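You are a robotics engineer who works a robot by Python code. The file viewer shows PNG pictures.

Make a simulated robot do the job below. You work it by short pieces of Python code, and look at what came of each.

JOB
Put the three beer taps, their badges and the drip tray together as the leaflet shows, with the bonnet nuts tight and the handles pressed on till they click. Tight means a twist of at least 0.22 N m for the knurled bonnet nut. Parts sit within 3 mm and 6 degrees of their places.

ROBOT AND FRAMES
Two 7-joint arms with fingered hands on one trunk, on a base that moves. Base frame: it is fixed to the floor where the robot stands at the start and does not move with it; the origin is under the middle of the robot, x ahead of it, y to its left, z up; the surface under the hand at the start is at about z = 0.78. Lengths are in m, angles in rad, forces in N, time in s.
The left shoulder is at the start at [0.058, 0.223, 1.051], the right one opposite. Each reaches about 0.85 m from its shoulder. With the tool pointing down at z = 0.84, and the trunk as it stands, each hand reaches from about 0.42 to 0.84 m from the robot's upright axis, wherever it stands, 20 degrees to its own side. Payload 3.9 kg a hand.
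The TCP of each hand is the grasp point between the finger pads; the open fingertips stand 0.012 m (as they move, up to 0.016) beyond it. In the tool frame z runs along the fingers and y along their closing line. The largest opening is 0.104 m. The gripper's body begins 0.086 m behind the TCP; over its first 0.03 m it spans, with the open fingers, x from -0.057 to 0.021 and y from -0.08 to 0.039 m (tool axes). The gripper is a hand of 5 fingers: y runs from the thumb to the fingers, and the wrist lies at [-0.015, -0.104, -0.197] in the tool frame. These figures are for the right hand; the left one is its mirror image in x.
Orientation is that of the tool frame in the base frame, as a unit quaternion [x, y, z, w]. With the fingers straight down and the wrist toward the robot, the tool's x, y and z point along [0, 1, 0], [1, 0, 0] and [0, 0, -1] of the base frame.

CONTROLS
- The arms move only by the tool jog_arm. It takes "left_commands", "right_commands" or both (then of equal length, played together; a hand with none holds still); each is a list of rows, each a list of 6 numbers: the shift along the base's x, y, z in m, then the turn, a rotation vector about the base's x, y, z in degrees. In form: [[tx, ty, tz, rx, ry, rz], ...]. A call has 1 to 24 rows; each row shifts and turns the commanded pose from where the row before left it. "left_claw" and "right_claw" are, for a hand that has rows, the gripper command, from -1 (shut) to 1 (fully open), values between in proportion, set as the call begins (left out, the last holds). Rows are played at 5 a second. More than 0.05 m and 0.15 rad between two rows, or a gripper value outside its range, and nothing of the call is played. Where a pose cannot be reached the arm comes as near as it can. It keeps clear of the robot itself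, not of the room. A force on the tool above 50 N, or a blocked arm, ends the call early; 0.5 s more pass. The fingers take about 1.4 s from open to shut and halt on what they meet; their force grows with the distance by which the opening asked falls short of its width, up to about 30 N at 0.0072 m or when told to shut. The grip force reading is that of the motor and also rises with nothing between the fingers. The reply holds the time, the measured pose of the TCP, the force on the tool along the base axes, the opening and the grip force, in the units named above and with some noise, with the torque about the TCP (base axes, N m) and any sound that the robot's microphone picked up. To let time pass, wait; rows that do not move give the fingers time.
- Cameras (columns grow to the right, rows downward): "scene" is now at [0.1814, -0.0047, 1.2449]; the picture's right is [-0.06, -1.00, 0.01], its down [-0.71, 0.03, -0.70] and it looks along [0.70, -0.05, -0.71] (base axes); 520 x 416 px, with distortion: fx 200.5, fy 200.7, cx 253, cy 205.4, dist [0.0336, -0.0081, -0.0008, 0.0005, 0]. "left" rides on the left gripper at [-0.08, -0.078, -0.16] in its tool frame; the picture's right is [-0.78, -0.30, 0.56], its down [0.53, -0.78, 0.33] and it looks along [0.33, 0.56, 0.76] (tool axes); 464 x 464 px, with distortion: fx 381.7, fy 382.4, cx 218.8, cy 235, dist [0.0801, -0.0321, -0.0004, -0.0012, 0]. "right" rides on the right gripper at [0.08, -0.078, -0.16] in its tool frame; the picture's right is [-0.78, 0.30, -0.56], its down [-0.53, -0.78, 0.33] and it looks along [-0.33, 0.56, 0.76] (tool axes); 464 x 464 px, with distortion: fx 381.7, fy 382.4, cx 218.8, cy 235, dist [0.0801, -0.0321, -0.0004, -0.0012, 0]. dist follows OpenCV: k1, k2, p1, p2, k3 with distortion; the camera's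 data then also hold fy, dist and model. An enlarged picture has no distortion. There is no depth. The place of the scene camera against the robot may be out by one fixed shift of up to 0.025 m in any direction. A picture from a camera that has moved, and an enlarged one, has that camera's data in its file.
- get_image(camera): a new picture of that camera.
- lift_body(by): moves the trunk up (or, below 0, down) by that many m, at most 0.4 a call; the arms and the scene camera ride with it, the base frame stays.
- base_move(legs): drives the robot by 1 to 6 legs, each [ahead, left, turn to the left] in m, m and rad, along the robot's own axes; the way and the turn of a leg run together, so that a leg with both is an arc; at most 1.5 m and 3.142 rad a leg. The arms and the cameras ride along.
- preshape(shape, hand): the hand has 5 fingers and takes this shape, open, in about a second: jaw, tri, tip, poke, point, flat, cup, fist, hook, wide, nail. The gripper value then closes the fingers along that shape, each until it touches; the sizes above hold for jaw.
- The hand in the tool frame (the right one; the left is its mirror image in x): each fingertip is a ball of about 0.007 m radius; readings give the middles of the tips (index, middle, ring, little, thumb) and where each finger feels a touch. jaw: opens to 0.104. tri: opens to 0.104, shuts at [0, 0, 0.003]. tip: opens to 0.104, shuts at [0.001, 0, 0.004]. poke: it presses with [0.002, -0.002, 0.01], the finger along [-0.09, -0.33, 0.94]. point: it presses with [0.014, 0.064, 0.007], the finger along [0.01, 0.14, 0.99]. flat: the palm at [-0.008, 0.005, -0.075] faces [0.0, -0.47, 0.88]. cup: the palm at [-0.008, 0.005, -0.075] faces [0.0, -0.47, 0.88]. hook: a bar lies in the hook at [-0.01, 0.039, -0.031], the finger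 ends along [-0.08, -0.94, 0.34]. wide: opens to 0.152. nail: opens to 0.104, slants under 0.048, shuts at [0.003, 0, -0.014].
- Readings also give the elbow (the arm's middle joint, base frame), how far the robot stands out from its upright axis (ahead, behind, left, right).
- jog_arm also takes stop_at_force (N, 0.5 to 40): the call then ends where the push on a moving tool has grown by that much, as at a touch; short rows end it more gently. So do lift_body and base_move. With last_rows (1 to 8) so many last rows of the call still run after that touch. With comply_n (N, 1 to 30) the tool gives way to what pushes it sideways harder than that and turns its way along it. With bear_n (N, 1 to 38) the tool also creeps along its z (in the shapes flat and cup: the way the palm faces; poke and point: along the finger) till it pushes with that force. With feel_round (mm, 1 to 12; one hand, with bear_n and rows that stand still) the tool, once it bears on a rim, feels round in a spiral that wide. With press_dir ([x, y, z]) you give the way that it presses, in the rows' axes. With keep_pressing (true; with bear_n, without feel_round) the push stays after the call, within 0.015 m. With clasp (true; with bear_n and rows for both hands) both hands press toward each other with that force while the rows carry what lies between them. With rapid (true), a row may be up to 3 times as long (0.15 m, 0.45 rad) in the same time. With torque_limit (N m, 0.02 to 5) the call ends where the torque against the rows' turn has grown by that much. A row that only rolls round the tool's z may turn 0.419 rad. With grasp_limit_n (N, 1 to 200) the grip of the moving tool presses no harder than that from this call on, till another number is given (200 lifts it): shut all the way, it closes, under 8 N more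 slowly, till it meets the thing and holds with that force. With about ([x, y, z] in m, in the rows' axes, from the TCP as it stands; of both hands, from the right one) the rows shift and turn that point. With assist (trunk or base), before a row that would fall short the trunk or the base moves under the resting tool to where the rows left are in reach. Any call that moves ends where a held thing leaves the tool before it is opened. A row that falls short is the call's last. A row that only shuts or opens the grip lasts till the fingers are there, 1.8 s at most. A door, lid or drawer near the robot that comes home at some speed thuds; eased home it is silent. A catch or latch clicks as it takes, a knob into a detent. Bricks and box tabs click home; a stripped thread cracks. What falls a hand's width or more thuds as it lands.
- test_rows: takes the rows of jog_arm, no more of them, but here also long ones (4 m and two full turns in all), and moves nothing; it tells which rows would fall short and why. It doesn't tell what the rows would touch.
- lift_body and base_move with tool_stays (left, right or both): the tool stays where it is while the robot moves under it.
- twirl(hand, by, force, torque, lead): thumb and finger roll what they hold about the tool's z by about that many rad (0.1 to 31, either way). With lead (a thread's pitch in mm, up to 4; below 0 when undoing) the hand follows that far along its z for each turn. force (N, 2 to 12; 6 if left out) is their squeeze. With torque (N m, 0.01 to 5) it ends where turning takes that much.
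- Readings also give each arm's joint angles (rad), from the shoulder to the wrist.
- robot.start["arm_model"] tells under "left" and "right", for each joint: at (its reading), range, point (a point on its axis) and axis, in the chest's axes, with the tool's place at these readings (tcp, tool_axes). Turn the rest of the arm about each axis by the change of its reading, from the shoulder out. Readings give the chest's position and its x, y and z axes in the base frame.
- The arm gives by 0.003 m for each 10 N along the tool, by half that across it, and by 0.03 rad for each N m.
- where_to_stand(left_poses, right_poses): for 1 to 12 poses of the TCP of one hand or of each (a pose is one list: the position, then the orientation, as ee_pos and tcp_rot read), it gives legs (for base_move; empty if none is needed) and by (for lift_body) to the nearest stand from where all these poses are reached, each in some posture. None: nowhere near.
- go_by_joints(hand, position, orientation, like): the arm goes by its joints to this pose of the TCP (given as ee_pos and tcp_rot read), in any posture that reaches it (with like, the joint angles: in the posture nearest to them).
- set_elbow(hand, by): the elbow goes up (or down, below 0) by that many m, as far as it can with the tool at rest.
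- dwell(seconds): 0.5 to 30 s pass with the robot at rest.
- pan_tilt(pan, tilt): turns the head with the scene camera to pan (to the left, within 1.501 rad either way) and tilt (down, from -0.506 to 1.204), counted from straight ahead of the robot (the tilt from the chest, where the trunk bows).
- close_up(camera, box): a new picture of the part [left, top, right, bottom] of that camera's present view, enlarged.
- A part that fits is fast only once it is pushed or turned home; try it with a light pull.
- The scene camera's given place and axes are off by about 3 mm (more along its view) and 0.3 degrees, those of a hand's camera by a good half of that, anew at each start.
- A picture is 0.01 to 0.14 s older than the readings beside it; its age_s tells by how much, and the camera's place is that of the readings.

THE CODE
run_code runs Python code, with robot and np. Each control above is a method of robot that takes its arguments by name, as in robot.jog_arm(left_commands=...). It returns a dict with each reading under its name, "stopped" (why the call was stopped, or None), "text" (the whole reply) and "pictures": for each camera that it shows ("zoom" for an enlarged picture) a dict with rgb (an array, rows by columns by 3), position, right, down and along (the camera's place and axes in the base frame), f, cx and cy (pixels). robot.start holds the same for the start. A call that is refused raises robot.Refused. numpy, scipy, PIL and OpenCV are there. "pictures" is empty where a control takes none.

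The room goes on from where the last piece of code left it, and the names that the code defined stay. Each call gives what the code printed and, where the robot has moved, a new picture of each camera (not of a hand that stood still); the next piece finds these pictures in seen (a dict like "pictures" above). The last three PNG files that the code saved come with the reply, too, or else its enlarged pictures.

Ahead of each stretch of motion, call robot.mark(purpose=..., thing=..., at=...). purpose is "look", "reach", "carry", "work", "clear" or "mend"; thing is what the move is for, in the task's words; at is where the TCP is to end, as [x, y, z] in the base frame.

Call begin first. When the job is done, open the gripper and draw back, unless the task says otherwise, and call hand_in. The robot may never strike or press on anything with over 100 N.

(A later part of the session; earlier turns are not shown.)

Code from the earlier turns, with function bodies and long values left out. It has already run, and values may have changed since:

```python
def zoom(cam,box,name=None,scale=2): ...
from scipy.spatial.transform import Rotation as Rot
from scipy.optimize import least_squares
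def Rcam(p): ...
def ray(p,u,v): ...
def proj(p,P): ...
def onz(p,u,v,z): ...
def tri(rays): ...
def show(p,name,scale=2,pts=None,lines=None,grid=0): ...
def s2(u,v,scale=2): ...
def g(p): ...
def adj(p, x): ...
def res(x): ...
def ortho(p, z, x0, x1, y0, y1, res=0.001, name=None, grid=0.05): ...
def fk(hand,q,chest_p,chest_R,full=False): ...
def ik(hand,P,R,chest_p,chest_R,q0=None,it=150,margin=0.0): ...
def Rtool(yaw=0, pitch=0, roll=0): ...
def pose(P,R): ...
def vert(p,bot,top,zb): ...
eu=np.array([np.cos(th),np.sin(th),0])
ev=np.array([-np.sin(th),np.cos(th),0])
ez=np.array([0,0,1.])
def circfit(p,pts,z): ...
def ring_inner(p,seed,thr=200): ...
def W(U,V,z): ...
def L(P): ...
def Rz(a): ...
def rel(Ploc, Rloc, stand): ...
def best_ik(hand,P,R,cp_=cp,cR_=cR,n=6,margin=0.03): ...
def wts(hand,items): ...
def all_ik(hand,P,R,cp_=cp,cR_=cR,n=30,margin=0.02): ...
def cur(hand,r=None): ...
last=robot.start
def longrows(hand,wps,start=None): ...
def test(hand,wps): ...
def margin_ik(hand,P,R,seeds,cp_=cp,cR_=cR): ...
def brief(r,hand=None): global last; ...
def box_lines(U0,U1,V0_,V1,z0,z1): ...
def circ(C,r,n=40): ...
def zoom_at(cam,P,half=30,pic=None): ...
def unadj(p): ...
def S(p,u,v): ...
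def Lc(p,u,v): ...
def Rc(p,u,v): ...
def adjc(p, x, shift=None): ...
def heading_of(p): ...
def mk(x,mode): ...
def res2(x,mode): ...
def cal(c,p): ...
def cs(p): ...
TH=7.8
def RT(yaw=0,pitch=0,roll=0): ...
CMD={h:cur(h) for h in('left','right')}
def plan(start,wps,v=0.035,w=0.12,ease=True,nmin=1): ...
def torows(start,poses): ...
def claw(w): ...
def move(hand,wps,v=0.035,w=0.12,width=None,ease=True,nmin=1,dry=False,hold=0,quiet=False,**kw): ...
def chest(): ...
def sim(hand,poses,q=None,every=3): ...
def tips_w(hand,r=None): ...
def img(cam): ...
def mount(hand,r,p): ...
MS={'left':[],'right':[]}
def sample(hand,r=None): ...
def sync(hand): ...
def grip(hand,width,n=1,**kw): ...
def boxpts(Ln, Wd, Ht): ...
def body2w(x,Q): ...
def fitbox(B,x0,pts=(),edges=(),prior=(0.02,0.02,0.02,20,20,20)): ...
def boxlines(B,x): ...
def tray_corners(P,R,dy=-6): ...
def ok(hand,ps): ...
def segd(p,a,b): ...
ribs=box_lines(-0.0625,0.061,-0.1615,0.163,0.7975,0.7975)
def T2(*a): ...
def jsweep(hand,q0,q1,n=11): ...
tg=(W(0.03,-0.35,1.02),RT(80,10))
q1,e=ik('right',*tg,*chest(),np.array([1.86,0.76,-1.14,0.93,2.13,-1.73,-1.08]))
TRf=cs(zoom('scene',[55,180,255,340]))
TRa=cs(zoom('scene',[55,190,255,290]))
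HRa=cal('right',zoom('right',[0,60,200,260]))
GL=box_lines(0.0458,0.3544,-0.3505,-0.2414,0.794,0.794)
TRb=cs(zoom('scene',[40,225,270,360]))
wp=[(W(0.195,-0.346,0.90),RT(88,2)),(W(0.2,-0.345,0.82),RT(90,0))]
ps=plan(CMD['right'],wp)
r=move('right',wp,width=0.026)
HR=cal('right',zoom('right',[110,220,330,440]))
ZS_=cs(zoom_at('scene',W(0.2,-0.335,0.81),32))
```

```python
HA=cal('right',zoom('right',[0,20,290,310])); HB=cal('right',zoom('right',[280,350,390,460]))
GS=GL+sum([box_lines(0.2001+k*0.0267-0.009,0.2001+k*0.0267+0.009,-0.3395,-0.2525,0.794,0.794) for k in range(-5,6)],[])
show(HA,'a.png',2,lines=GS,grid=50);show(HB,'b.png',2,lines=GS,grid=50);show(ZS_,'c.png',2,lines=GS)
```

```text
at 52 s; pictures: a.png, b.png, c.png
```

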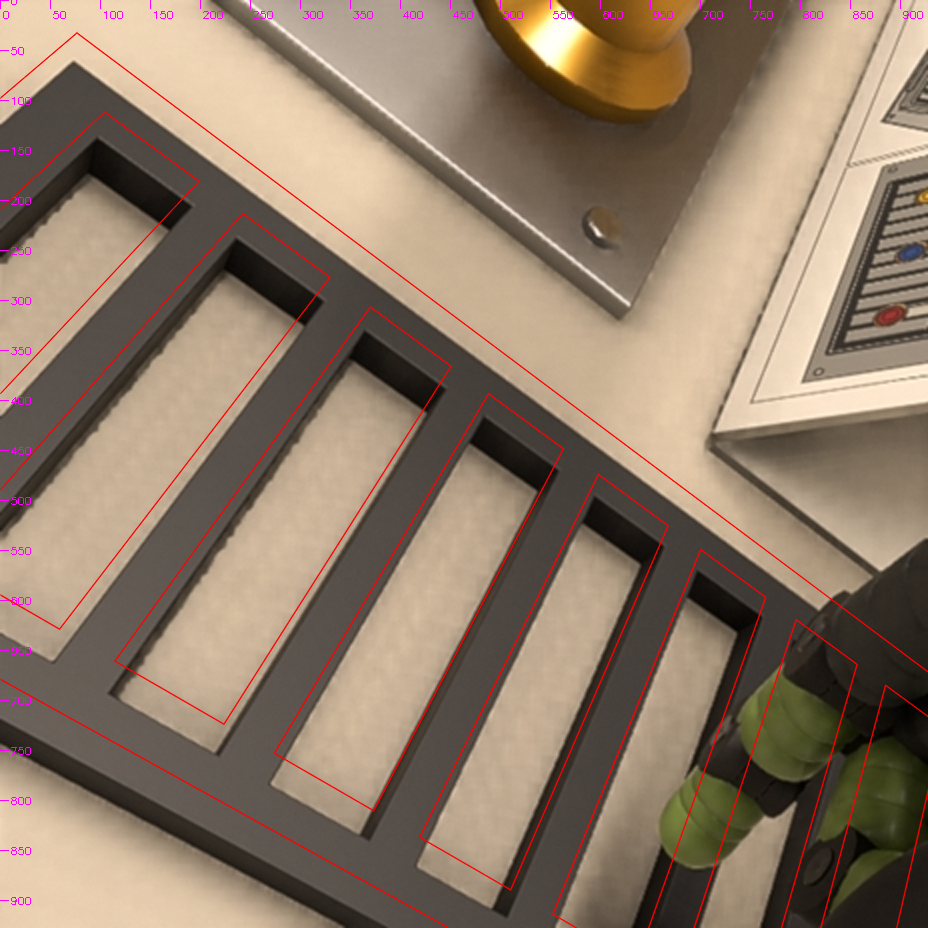

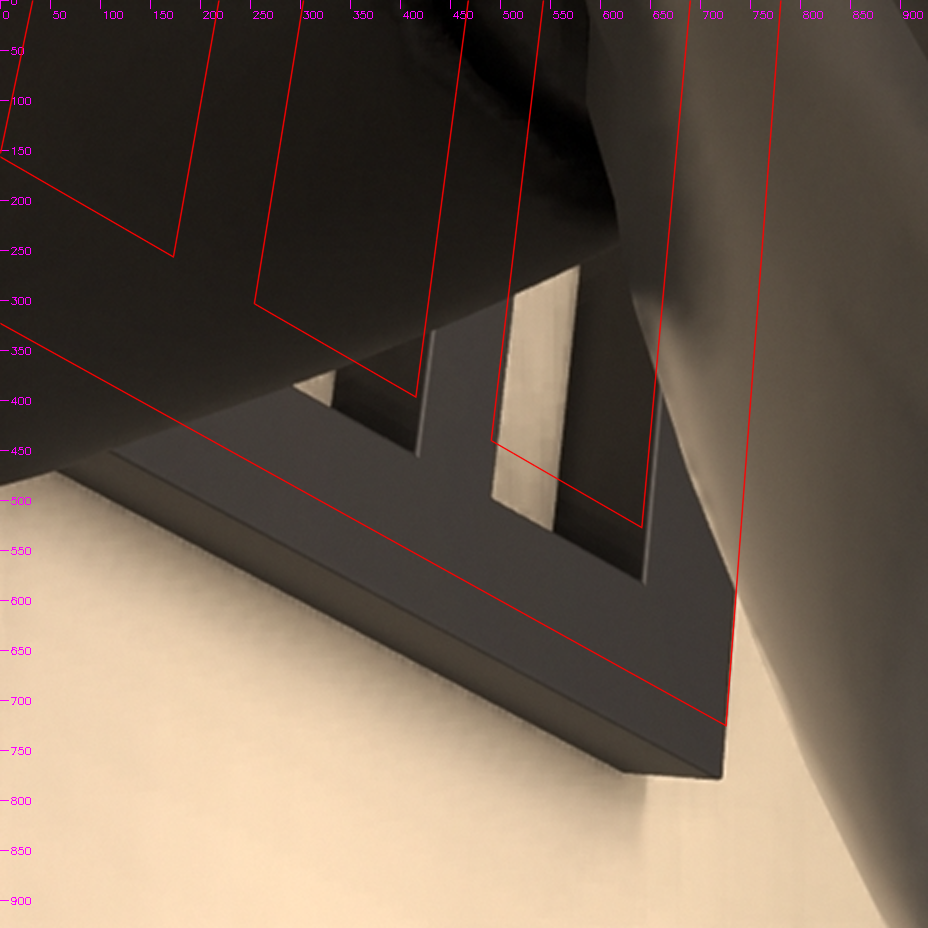

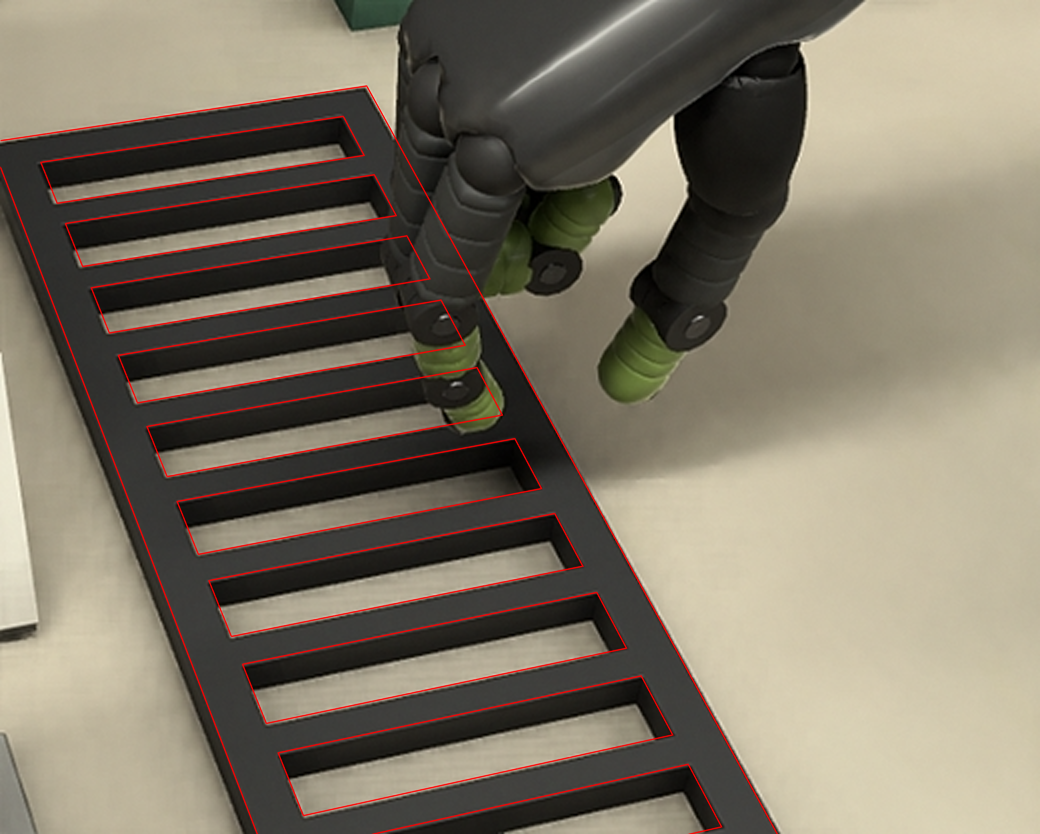

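```python
def pnp(items,prior_p=0.01,prior_r=0.01,sig=0.001):
    """items: (pic, world point, uv2x). returns correction (shift, rotvec about the camera centre) in base axes"""
    def f(x):
        r=[]
        for p,P,uv in items: r+=list((proj(adj(p,x),P)[0]-s2(*uv))/p['f']/sig)
        return np.r_[r,x[:3]/prior_p,x[3:]/prior_r]
    s=least_squares(f,np.zeros(6),x_scale=0.001); 
    print('pnp shift UVz',np.round(Rz(-TH)@s.x[:3],4),'rot deg',np.round(np.degrees(Rz(-TH)@s.x[3:]),2),'rms',np.sqrt(np.mean(s.fun[:-6]**2)).round(2)); return s.x
def G(k,su,sv): return W(0.2001+k*0.0267+su*0.009,-0.2525 if sv>0 else -0.3395,0.794)
it=[(HA,W(0.0458,-0.2414,0.794),(74,61)),(HA,G(-5,-1,1),(97,137)),(HA,G(-5,1,1),(193,206)),(HA,G(-4,-1,1),(236,237)),(HA,G(-4,1,1),(324,301)),(HA,G(-3,-1,1),(364,331)),(HA,G(-3,1,1),(446,390)),(HA,G(-2,-1,1),(483,416)),(HA,G(-2,1,1),(559,471)),(HA,G(-1,-1,1),(593,496)),(HA,G(-1,1,1),(663,547)),(HA,G(0,-1,1),(696,570)),(HA,G(0,1,1),(761,617)),
(HA,G(-4,1,-1),(53,662)),(HA,G(-3,-1,-1),(108,693)),(HA,G(-3,1,-1),(219,756)),(HA,G(-2,-1,-1),(270,785)),(HA,G(-2,1,-1),(370,841)),(HA,G(-1,-1,-1),(416,866)),(HA,G(-1,1,-1),(507,917)),
(HB,W(0.3544,-0.3505,0.794),(722,778)),(HB,G(5,1,-1),(644,584)),(HB,G(5,-1,-1),(491,497)),(HB,G(4,1,-1),(418,457))]
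x=pnp(it); 
Hc=adj(HR,x)
for name,a,b in [('index',(463,253),(474,403)),('thumb',(358,546),(630,373))]:
    print(name,T2((Hc,a),(ZS_,b)))
print(np.array([L(t) for t in tips_w('right')])[[0,4]])
def tcp_cam(hand,p=None):
    p=p or robot.get_image(camera=hand)['pictures'][hand]
    m=np.array([0.0804,-0.078,-0.1601])*([1,1,1] if hand=='right' else [-1,1,1])
    Rm=Rot.from_matrix([a for _,a in MS[hand]]).mean().as_matrix()
    R=Rcam(p).T@Rm.T; return np.array(p['position'])-R@m,R
print(L(tcp_cam('right')[0]),L(cur('right')[0]))
```

```text
pnp shift UVz [-0.0019  0.0039  0.0014] rot deg [ 0.1   0.08 -0.15] rms 0.86
index (array([ 0.1971, -0.3209,  0.8215]), array([0.0002, 0.0002]))
thumb (array([ 0.1963, -0.3605,  0.8225]), array([0.0001, 0.0001]))
[[ 0.1994 -0.3237  0.8172]
 [ 0.1994 -0.3641  0.8184]]
[ 0.1994 -0.3418  0.8225] [ 0.1991 -0.3434  0.8213]
at 52 s; pictures: none, as the robot has not moved
```

```python
def dW(dU,dV,dz): return dU*eu+dV*ev+dz*ez
P,R=CMD['right']
r=move('right',[(P+dW(0.003,-0.0042,-0.014),R),(P+dW(0.003,-0.0042,-0.033),R)],v=0.006,stop_at_force=3); sample('right'); print(r['right_fingertips'])
HR=cal('right',zoom('right',[150,250,280,380])); ZS_=cs(zoom_at('scene',W(0.2,-0.34,0.80),30))
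show(HR,'a.png',2,grid=50); show(ZS_,'b.png',2,grid=50)
```

```text
t=53.8 stop=stopped in row 8 (right hand): the force on the tool changed by as much as was asked; the commanded pose now lies on the row's line, as far along as the tool got
 right UVz=[ 0.2035 -0.3489  0.7927] zaxis=[ 0.002  0.002 -1.   ] yaw=89.9 F=[ 0.3 -0.   1.3] T=[ 0.01  0.03 -0.02] w=0.0261 gf=0.1 q=[ 1.5   0.67 -1.23  0.9   1.94 -1.48 -1.4 ]
  | right_touch: [[0.0033, 0.0211, 0.0117], -, -, -, [0.0039, -0.0242, 0.0118]]
  | right joints allow a turn about the tool's z of: [4.014, -0.524]
  | stopped in row 8 (right hand): the force on the tool changed by as much as was asked; the commanded pose now lies on the row's line, as far along as the tool got
  meas-cmd [0. 0. 0.] 0.0
[[-0.0003, 0.0197, 0.0041], [-0.0077, -0.004, -0.0468], [-0.025, -0.0068, -0.0554], [-0.0373, -0.0072, -0.0619], [-0.0003, -0.0207, 0.0029]]
at 54 s; pictures: scene, right, a.png, b.png
```

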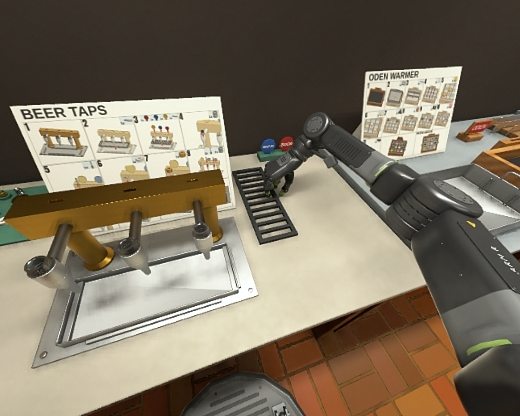

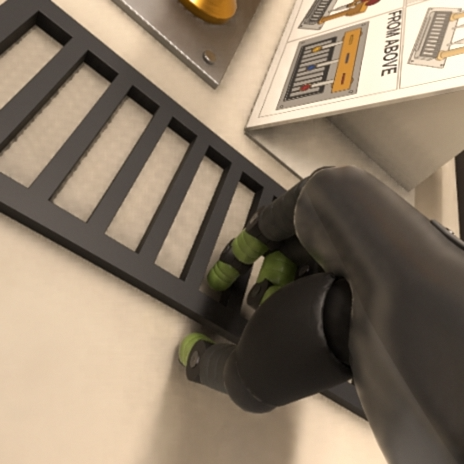

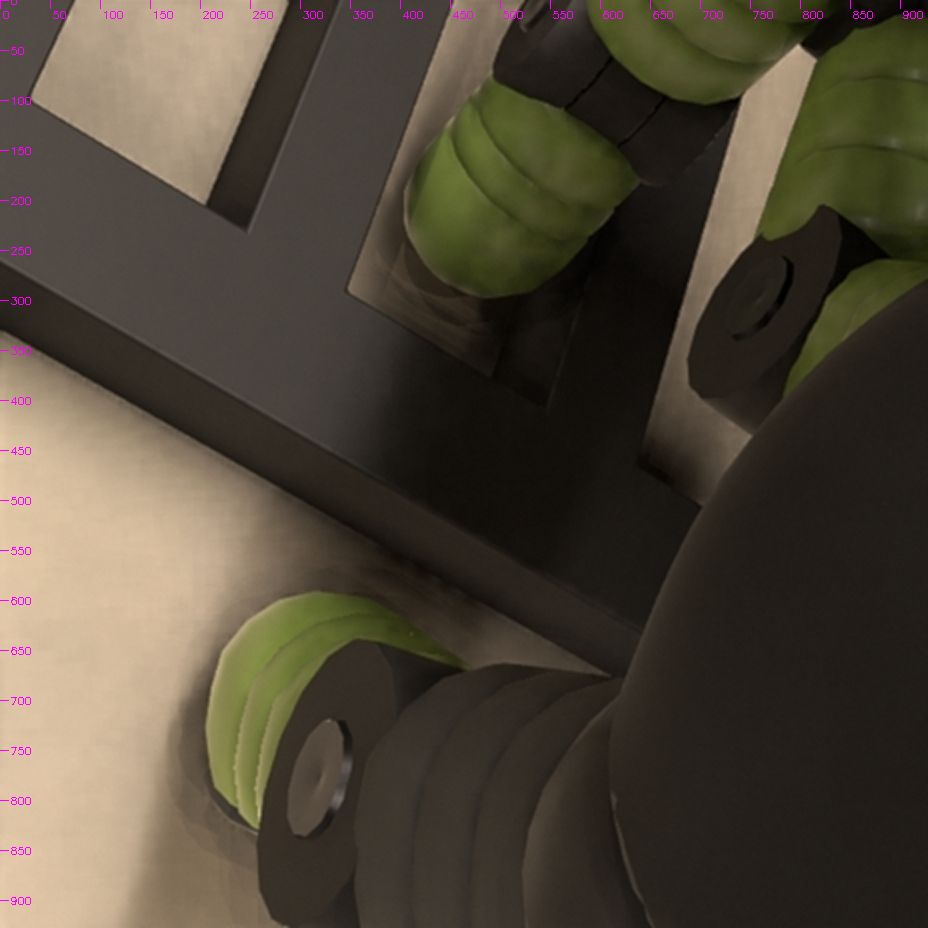

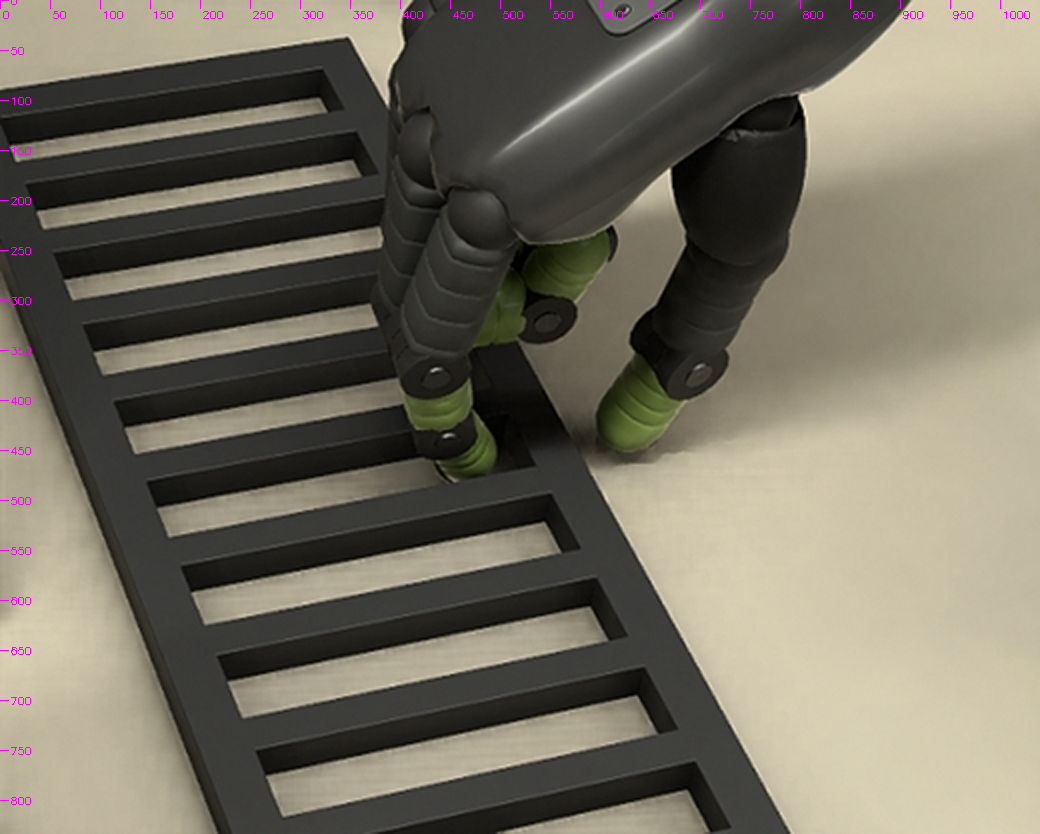

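```python
r=grip('right',0.0); print(r['right_fingertips']); sample('right')
robot.mark(purpose='carry',thing='drip tray grate',at=list(W(-0.06,0,0.825)))
P,R=CMD['right']
r=move('right',[(P+[0,0,0.014],RT(90,2))],v=0.004,hold=3); print(r['right_fingertips']); sample('right')
ZS_=cs(zoom('scene',[225,160,335,248])); HR=img('right'); show(ZS_,'a.png',2,grid=50); show(HR,'b.png',2,grid=50)
```

```text
t=54.7 stop=None
 right UVz=[ 0.2032 -0.3493  0.7926] zaxis=[ 0.002  0.004 -1.   ] yaw=90.0 F=[0.1 1.2 1. ] T=[ 0.03 -0.    0.03] w=0.0056 gf=4.7 q=[ 1.51  0.67 -1.23  0.9   1.94 -1.48 -1.4 ]
  | left_mean force: [-0.1, 0.18, 0.06]
  | right_mean force: [-0.01, 0.0, 1.14]
  | right_touch: [[0.0018, 0.0099, 0.0093], -, -, -, [0.0003, -0.0055, 0.0031]]
  | right joints allow a turn about the tool's z of: [4.014, -0.524]
[[0.002, 0.012, 0.0043], [-0.009, -0.0031, -0.0466], [-0.025, -0.0068, -0.0554], [-0.0373, -0.0072, -0.0619], [-0.0003, -0.0122, 0.0032]]
t=56.6 stop=None
 right UVz=[ 0.2032 -0.3487  0.8072] zaxis=[-0.    0.03 -1.  ] yaw=90.3 F=[-1.1  0.2 -2.3] T=[-0.08 -0.01  0.03] w=0.0041 gf=30.4 q=[ 1.52  0.67 -1.21  0.89  1.96 -1.51 -1.4 ]
  | left_mean force: [0.09, -0.26, -0.2]
  | right_mean force: [0.05, 0.27, -1.43]
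  | right_touch: [[0.0005, 0.0069, 0.0035], -, -, -, [-0.0009, -0.0046, 0.0038]]
  | right joints allow a turn about the tool's z of: [4.014, -0.524]
  meas-cmd [-0.0003  0.0002  0.0005] 0.44
[[0.0011, 0.0107, 0.0036], [-0.0079, -0.0018, -0.058], [-0.0252, -0.004, -0.0656], [-0.0366, -0.0056, -0.0703], [-0.0014, -0.0089, 0.0023]]
at 57 s; pictures: scene, right, a.png, b.png
```

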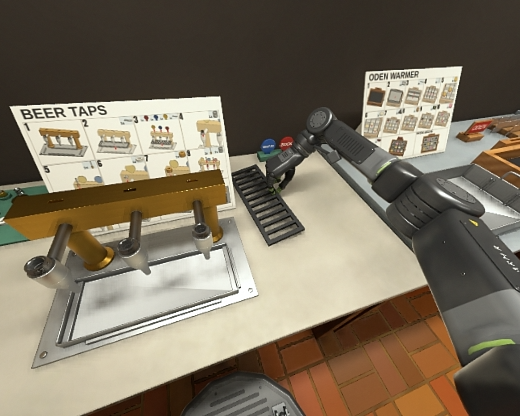

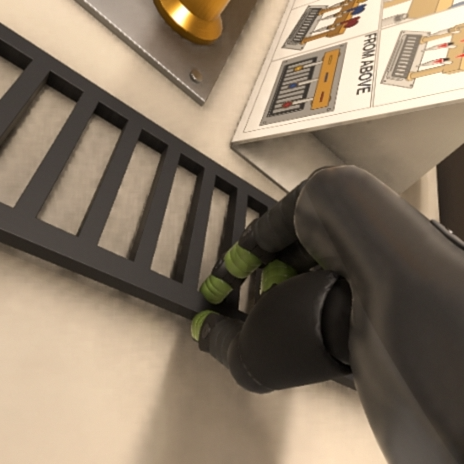

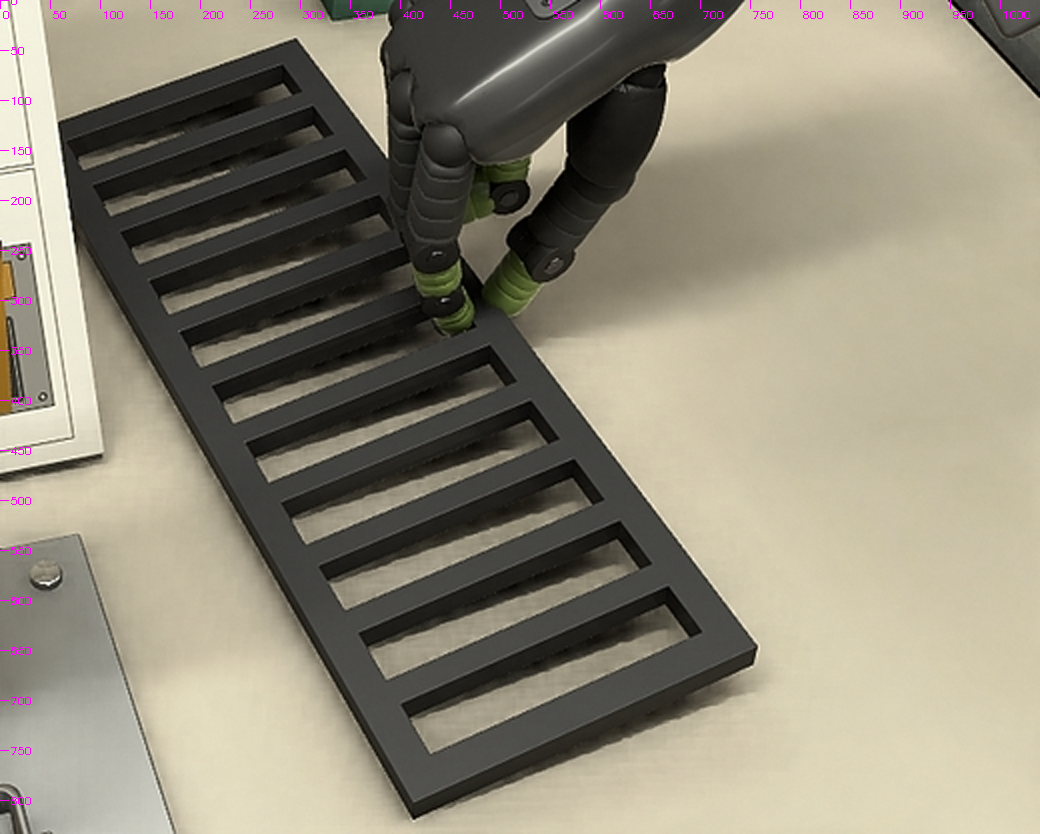

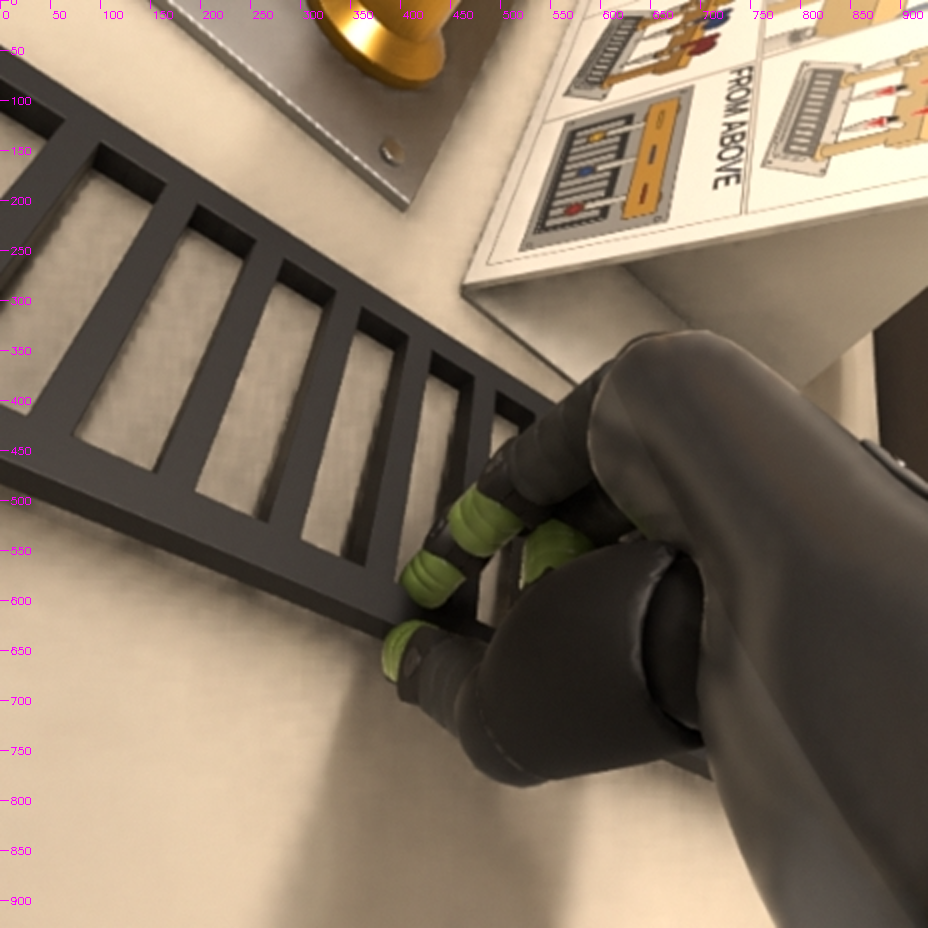

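```python
P,R=CMD['right']
r=move('right',[(P+dW(-0.01,-0.004,0.024),RT(84,12))],v=0.006,w=0.04,hold=3); print(r['right_fingertips']); sample('right')
ZS_=cs(zoom('scene',[220,155,340,251])); HR=img('right'); show(ZS_,'a.png',2,grid=50); show(HR,'b.png',2,grid=50)
```

```text
t=58.7 stop=None
 right UVz=[ 0.1929 -0.3535  0.8303] zaxis=[ 0.017  0.208 -0.978] yaw=84.2 F=[ 1.  -0.  -0.9] T=[-0.11  0.02  0.02] w=0.0041 gf=30.0 q=[ 1.45  0.78 -1.1   1.    2.09 -1.45 -1.34]
  | left_mean force: [0.28, -0.13, -0.11]
  | right_mean force: [0.09, -0.23, -1.47]
  | right_touch: [[0.001, 0.0086, 0.0042], -, -, -, [0.0014, -0.005, 0.0032]]
  | right joints allow a turn about the tool's z of: [4.189, -0.698]
  meas-cmd [-0.0005 -0.0006 -0.0004] 0.39
[[0.001, 0.0107, 0.0052], [-0.0079, -0.0018, -0.058], [-0.0252, -0.004, -0.0656], [-0.0366, -0.0056, -0.0703], [0.001, -0.0076, 0.0025]]
at 59 s; pictures: scene, right, a.png, b.png
```

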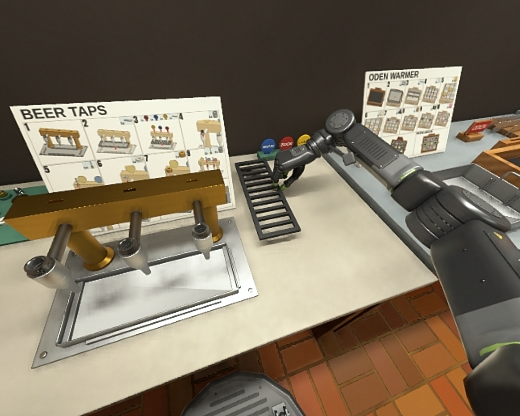

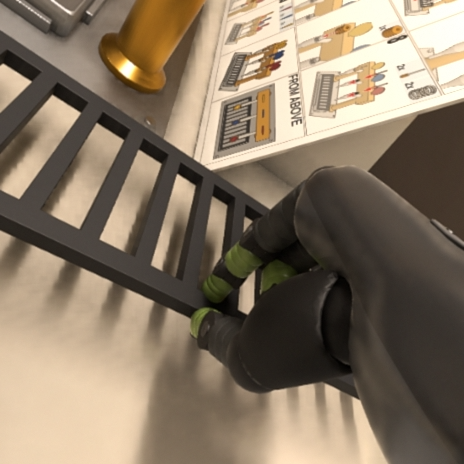

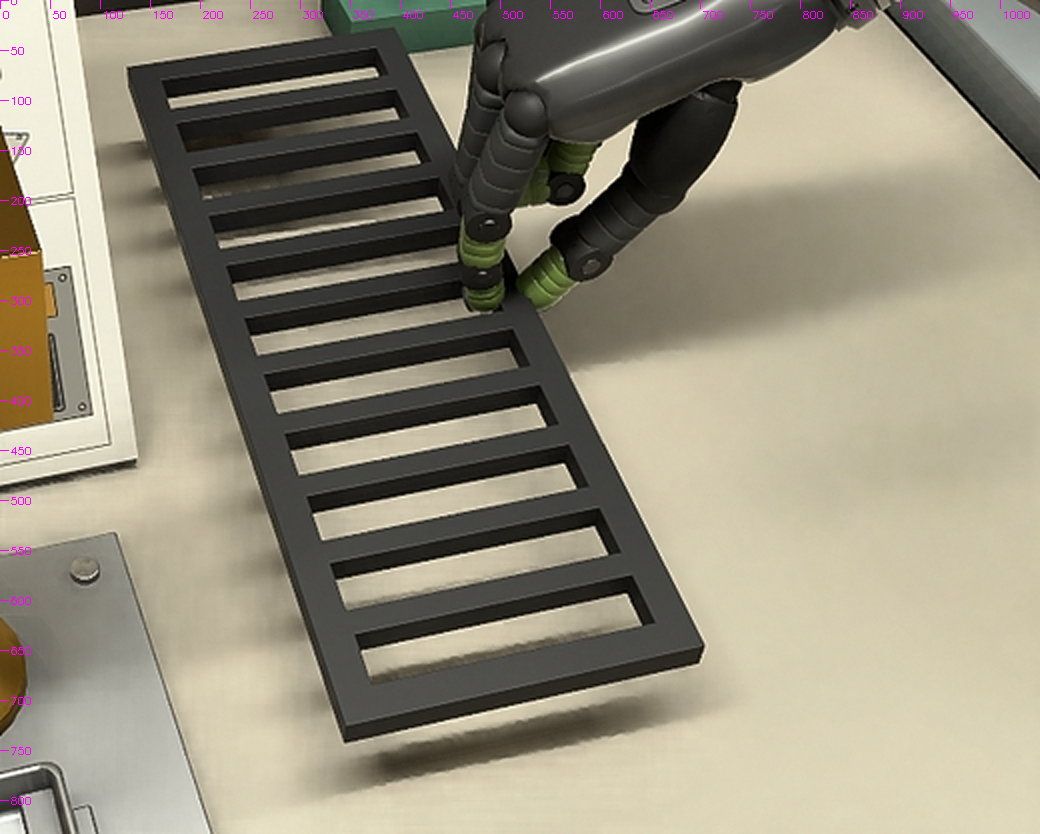

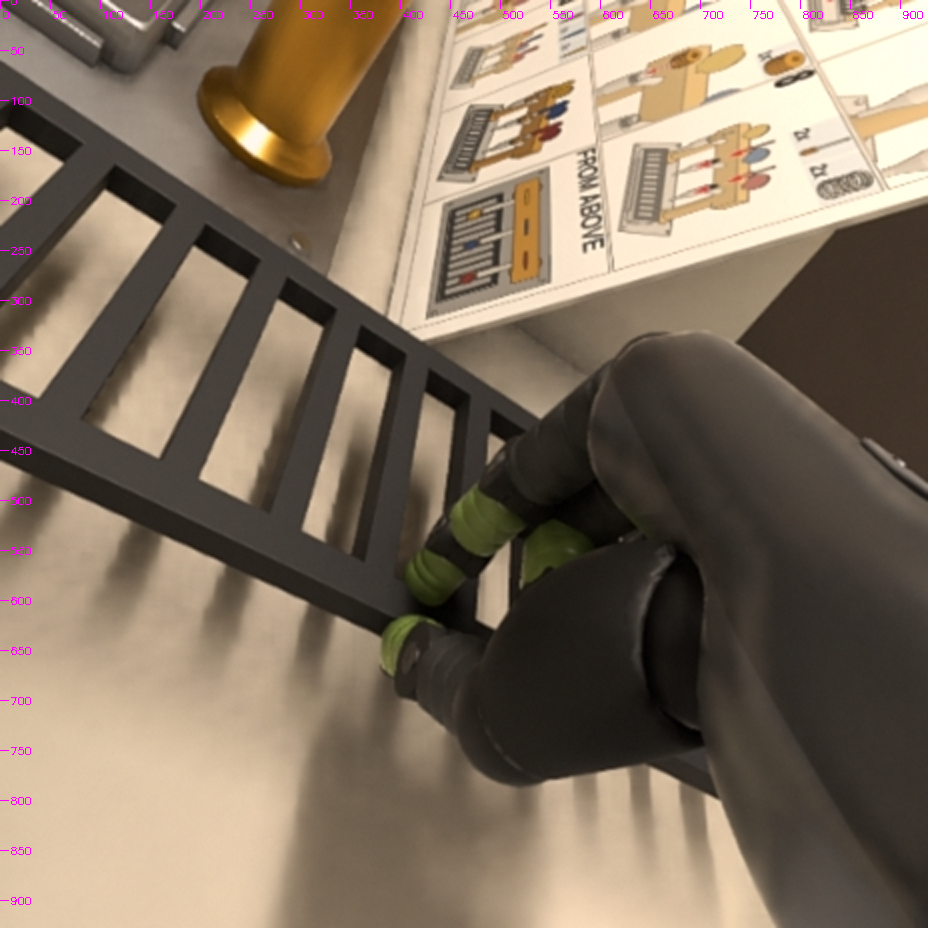

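```python
GB=boxpts(0.3086,0.109,0.0095)
for k in range(-5,6):
    for su,sn in((-1,'a'),(1,'b')):
        GB['n%d%s'%(k,sn)]=[0.011,-(k*0.0267+su*0.009),0]; GB['f%d%s'%(k,sn)]=[0.098,-(k*0.0267+su*0.009),0]
xg=fitbox(GB,[0.19,-0.355,0.835,90,0,0],pts=[(ZS_,'FL',(704,646)),(ZS_,'BL',(345,726)),(ZS_,'BR',(128,67)),(ZS_,'FR',(393,28)),(ZS_,'BLb',(345,743)),
 (HR,'n-1a',(301,531)),(HR,'n-1b',(365,561)),(HR,'n-2a',(198,480)),(HR,'n-2b',(272,514)),(HR,'n-3a',(78,421)),(HR,'n-3b',(162,460)),(HR,'f-4a',(111,166)),(HR,'f-3a',(204,224)),(HR,'f-2a',(286,276)),(HR,'f-1a',(360,324)),(HR,'f0a',(427,368))])
for k in ['FL','FR','BL','BR']: print(k,L(body2w(xg,GB[k])))
print(L(cur('right')[0]),L(tcp_cam('right')[0]))
print('tray FL',T2((TRa,(119,540)),(TRb,(71,647))),'FR',T2((TRa,(877,375)),(TRb,(895,406)),(HRa,(178,590))),'BR',T2((TRa,(831,204)),(TRb,(837,192)),(HRa,(640,797))),'BL',T2((TRa,(180,328)),(TRb,(153,357))))
for z in[0.811]: print([L(onz(TRb,*s2(*q),z)) for q in [(71,647),(895,406),(837,192),(153,357)]])
```

```text
fit [ 0.1927 -0.3543  0.8271 87.8985  1.9779 -2.0874] rms 0.67
FL [ 0.0386 -0.3489  0.8214]
FR [ 0.3468 -0.3598  0.8327]
BL [ 0.0426 -0.24    0.8177]
BR [ 0.3508 -0.2509  0.8289]
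[ 0.1929 -0.3535  0.8303] [ 0.1936 -0.352   0.8303]
tray FL (array([-0.0553,  0.1629,  0.8051]), array([0., 0.])) FR (array([-0.0557, -0.1587,  0.804 ]), array([0.0006, 0.0005, 0.0001])) BR (array([ 0.0631, -0.1577,  0.805 ]), array([0.0011, 0.001 , 0.001 ])) BL (array([0.0615, 0.1625, 0.8036]), array([0.0001, 0.0001]))
[array([-0.0574,  0.1591,  0.811 ]), array([-0.058 , -0.1575,  0.811 ]), array([ 0.0593, -0.1562,  0.811 ]), array([0.0569, 0.1578, 0.811 ])]
at 59 s; pictures: none, as the robot has not moved
```

```python
Pt,Rt=cur('right')
Rg=Rz(TH)@Rot.from_euler('ZYX',xg[3:6],degrees=True).as_matrix()
G_rel=(Rt.T@(W(*xg[:3])-Pt),Rt.T@Rg)
print(G_rel)
def hand_for(rel_,x):
    Rb=Rz(TH)@Rot.from_euler('ZYX',x[3:6],degrees=True).as_matrix(); R=Rb@rel_[1].T; return W(*x[:3])-R@rel_[0],R
r=robot.base_move(legs=[[-0.15,0,0]],stop_at_force=10); brief(r,'right'); print(r['robot x, y, heading']); sample('right'); sync('right')
wp=[hand_for(G_rel,x) for x in [(-0.02,-0.335,0.842,48,0,0),(-0.075,-0.25,0.843,8,0,0),(-0.072,-0.11,0.842,0,1,0),(-0.060,0.0008,0.838,0,3,0)]]
ps=plan(CMD['right'],wp,0.032,0.1); print(len(ps),ok('right',ps)); sim('right',ps)
def corners(rel_,B,P,R,ks=('FL','BL','BR','FR')): return [L(P+R@(rel_[0]+rel_[1]@np.array(B[k]))) for k in ks]
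print([round(min(segd(np.array([0.108,-0.131]),c[i][:2],c[i-1][:2]) for i in range(4)),3) for c in [corners(G_rel,GB,*p) for p in ps]])
```

```text
(array([ 0.0001, -0.0015,  0.003 ]), array([[ 0.0626,  0.9971,  0.0427],
       [ 0.9681, -0.071 ,  0.2401],
       [ 0.2425,  0.0263, -0.9698]]))
t=60.6 stop=stopped in leg 1: the held thing left the tool; the commanded pose is now the measured one
 right UVz=[ 0.1909 -0.3525  0.8305] zaxis=[ 0.017  0.21  -0.977] yaw=84.0 F=[-0.7 -0.4  0.1] T=[ 0.05 -0.01  0.01] w=0.0000 gf=30.1 q=[ 1.45  0.78 -1.1   0.99  2.09 -1.45 -1.34]
  | stopped in leg 1: the held thing left the tool; the commanded pose is now the measured one
[-0.1454, -0.216, 0.139]
right hand would fall short: row 10, 11, 12, 13, 14, 15, 16, 17, 18, 19, 20, 21, 22, 24 (row 10: joint 4 at its end (1 is at the shoulder); short by 0.006 m and 0.035 rad; another posture of the arm reaches the last pose; with assist the robot looks for a place from which the rows are in reach)
24 False
0 0.0001 [ 1.4   0.87 -1.09  1.15  2.09 -1.37 -1.25] tcp [ 0.173 -0.352  0.832] elb [-0.131 -0.544  0.978] wr [ 0.168 -0.497  1.002]
3 0.0002 [ 1.24  1.28 -1.08  1.82  2.06 -0.95 -0.84] tcp [ 0.072 -0.345  0.84 ] elb [-0.246 -0.614  1.   ] wr [ 0.029 -0.487  1.008]
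6 0.0002 [ 1.16  1.6  -1.13  2.26  1.8  -0.6  -0.35] tcp [-0.005 -0.337  0.845] elb [-0.334 -0.633  1.047] wr [-0.086 -0.463  1.011]
9 0.0086 [ 1.15  1.71 -1.18  2.51  1.14 -0.53  0.47] tcp [-0.044 -0.322  0.846] elb [-0.365 -0.632  1.068] wr [-0.149 -0.427  1.01 ]
12 0.0703 [ 1.45  1.48 -1.42  2.51  0.88 -0.86  0.96] tcp [-0.066 -0.284  0.846] elb [-0.3   -0.63   1.034] wr [-0.127 -0.382  1.012]
15 0.0872 [ 1.95  0.72 -1.87  2.51  0.79 -1.55  1.85] tcp [-0.076 -0.229  0.846] elb [-0.091 -0.507  1.091] wr [-0.131 -0.214  1.025]
18 0.0216 [ 2.04  0.15 -1.91  2.51  0.94 -1.82  2.45] tcp [-0.073 -0.127  0.845] elb [-0.031 -0.336  1.134] wr [-0.206 -0.12   1.014]
21 0.0 [ 2.01 -0.06 -1.83  2.3   1.01 -1.82  2.44] tcp [-0.063 -0.034  0.843] elb [-0.029 -0.267  1.124] wr [-0.206 -0.046  1.015]
23 0.0 [ 1.99 -0.14 -1.81  2.18  1.02 -1.8   2.4 ] tcp [-0.059  0.     0.841] elb [-0.032 -0.242  1.119] wr [-0.2   -0.012  1.014]
[np.float64(0.107), np.float64(0.103), np.float64(0.102), np.float64(0.105), np.float64(0.111), np.float64(0.117), np.float64(0.124), np.float64(0.129), np.float64(0.13), np.float64(0.128), np.float64(0.122), np.float64(0.115), np.float64(0.107), np.float64(0.098), np.float64(0.089), np.float64(0.085), np.float64(0.081), np.float64(0.076), np.float64(0.072), np.float64(0.07), np.float64(0.067), np.float64(0.063), np.float64(0.061), np.float64(0.059)]
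at 61 s; pictures: scene, right
```

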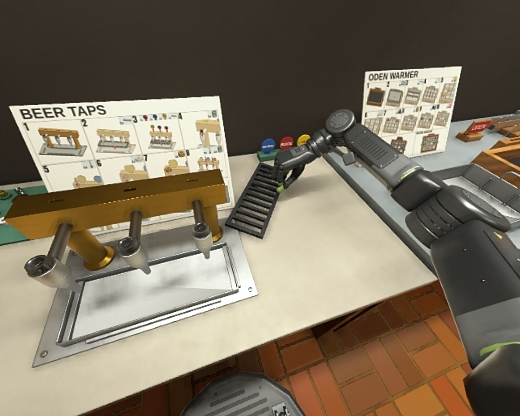

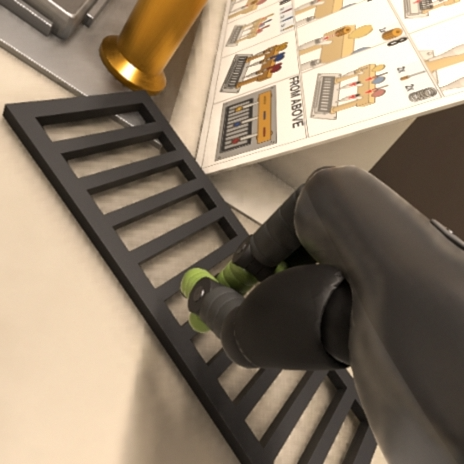

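```python
ZS_=cs(zoom('scene',[210,150,330,246])); HR=img('right'); show(ZS_,'a.png',2,grid=50); show(HR,'b.png',2,grid=50); print(last['right_fingertips'])
show(cs(zoom('scene',[260,150,320,198])),'c.png',2)
```

```text
[[0.0039, -0.0069, -0.0009], [-0.0092, -0.0034, -0.0563], [-0.0246, -0.0072, -0.063], [-0.0358, -0.0075, -0.0686], [0.0137, 0.0063, -0.0018]]
at 61 s; pictures: a.png, b.png, c.png
```

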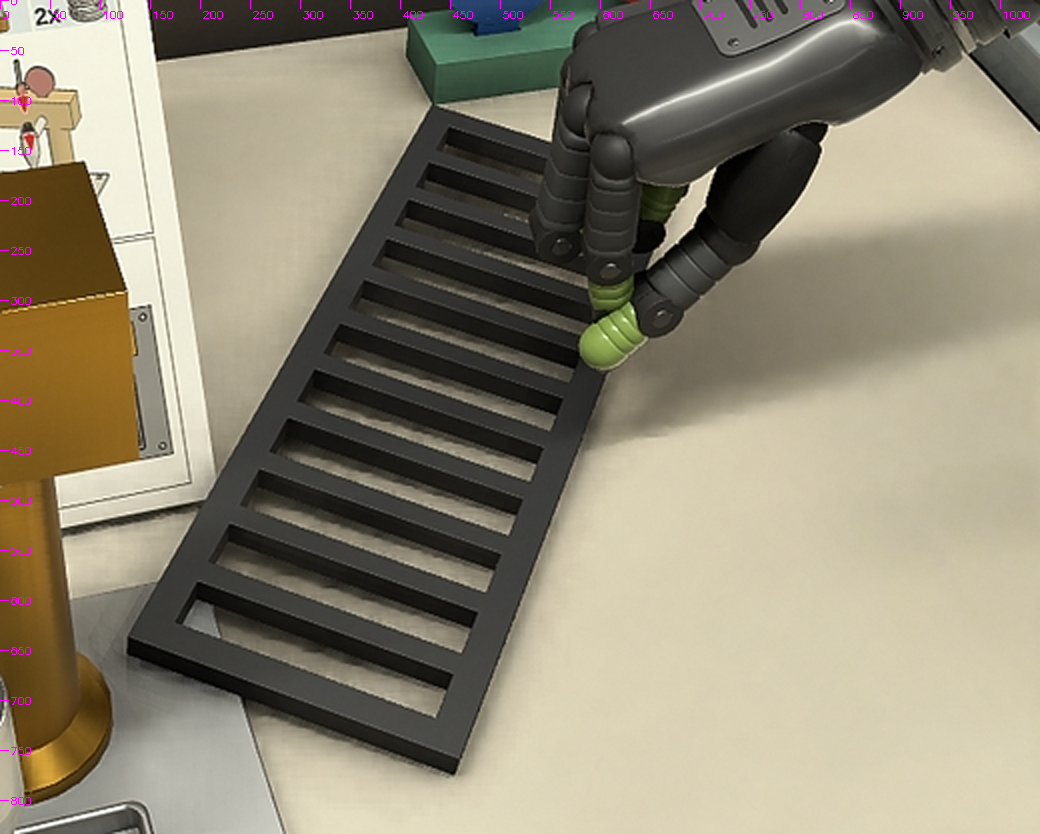

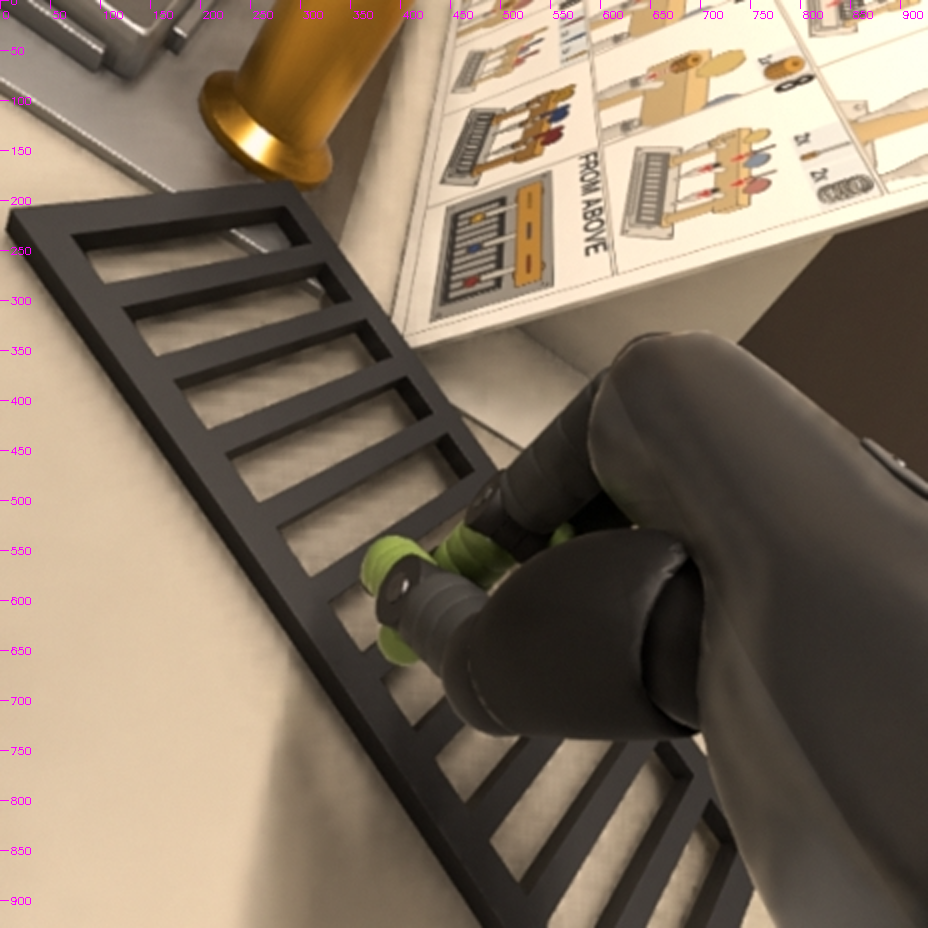

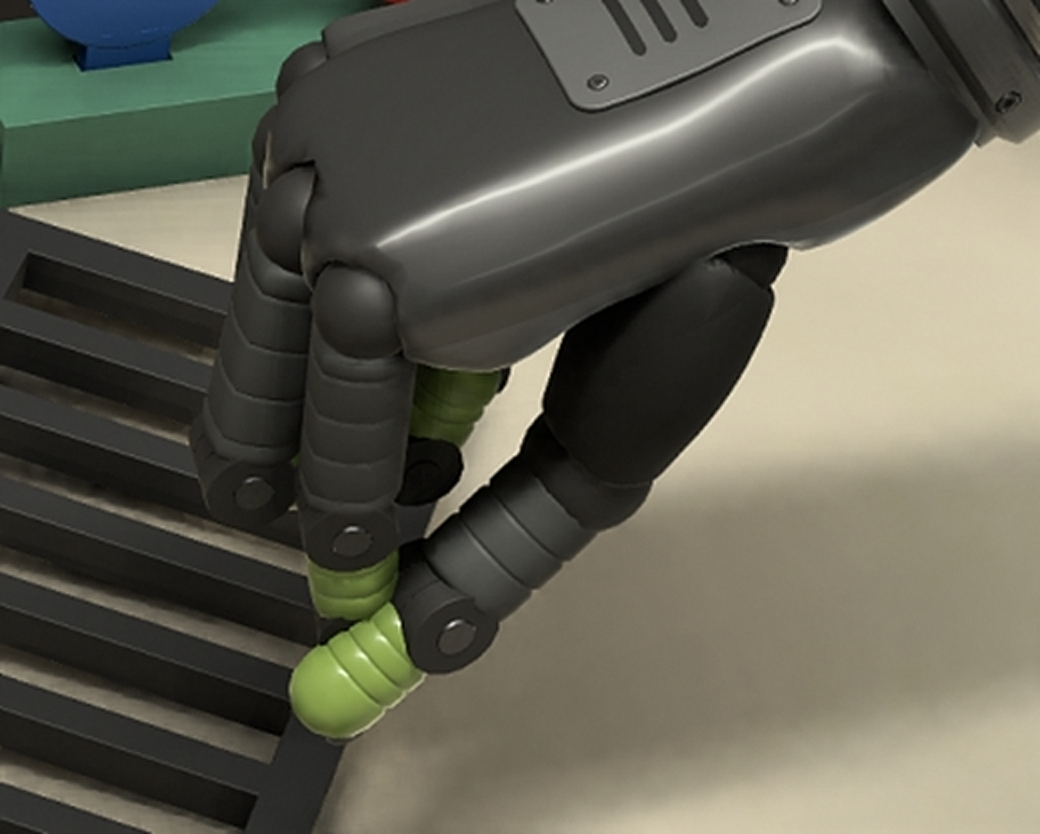

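```python
xg=fitbox(GB,[0.2,-0.36,0.795,55,0,0],pts=[(ZS_,'FL',(458,760)),(ZS_,'FLb',(456,775)),(ZS_,'BL',(127,636)),(ZS_,'BLb',(128,653)),(ZS_,'BR',(433,104)),(ZS_,'n-5a',(436,718)),(ZS_,'f-5a',(176,623)),(ZS_,'f5b',(449,128)),(ZS_,'f0b',(341,324)),(ZS_,'n-1b',(544,447))],prior=(0.05,0.05,0.003,30,3,3))
for k in ['FL','FR','BL','BR','n0a','n0b']: print(k,L(body2w(xg,GB[k])))
it=[(HR,body2w(xg,GB[k]),uv) for k,uv in [('FL',(10,209)),('BL',(289,181)),('n-5a',(71,235)),('n-5b',(104,284)),('n-4a',(121,307)),('n-4b',(157,358)),('n-3a',(173,380)),('n-3b',(208,431)),('n-2a',(225,454)),('n-2b',(260,504)),('n-1a',(275,527)),('n-1b',(310,578)),('n0a',(328,600)),('n0b',(362,652)),('n1b',(415,727)),('n2b',(467,803)),('f-5a',(283,205)),('f-5b',(310,245)),('f-3a',(364,318)),('f-1b',(475,474))]]
x=pnp(it,prior_r=0.004)
robot.mark(purpose='mend',thing='drip tray grate',at=list(body2w(xg,[0.0055,0,0])))
r=robot.preshape(shape='nail',hand='right'); brief(r,'right'); print(r['right_fingertips']); sync('right')
```

```text
fit [ 0.1804 -0.3455  0.7956 53.3017 -4.3288  0.4807] rms 0.35
FL [ 0.0566 -0.2533  0.7969]
FR [ 0.3042 -0.4376  0.7943]
BL [ 0.1216 -0.1662  0.8051]
BR [ 0.3691 -0.3504  0.8025]
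n0a [ 0.1797 -0.3313  0.7965]
n0b [ 0.1942 -0.342   0.7964]
pnp shift UVz [-0.0059  0.0038  0.0053] rot deg [ 0.05 -0.19 -0.4 ] rms 1.84
t=61.5 stop=None
 right UVz=[ 0.1911 -0.3525  0.8305] zaxis=[ 0.017  0.21  -0.977] yaw=84.1 F=[0.  0.  0.6] T=[-0.02  0.01  0.  ] w=0.0940 gf=0.1 q=[ 1.45  0.78 -1.1   0.99  2.09 -1.45 -1.34]
[[0.0004, 0.0537, 0.0039], [-0.0087, -0.004, -0.048], [-0.0256, -0.0061, -0.0596], [-0.037, -0.0078, -0.0647], [0.0011, -0.0558, 0.0017]]
at 62 s; pictures: scene, right
```

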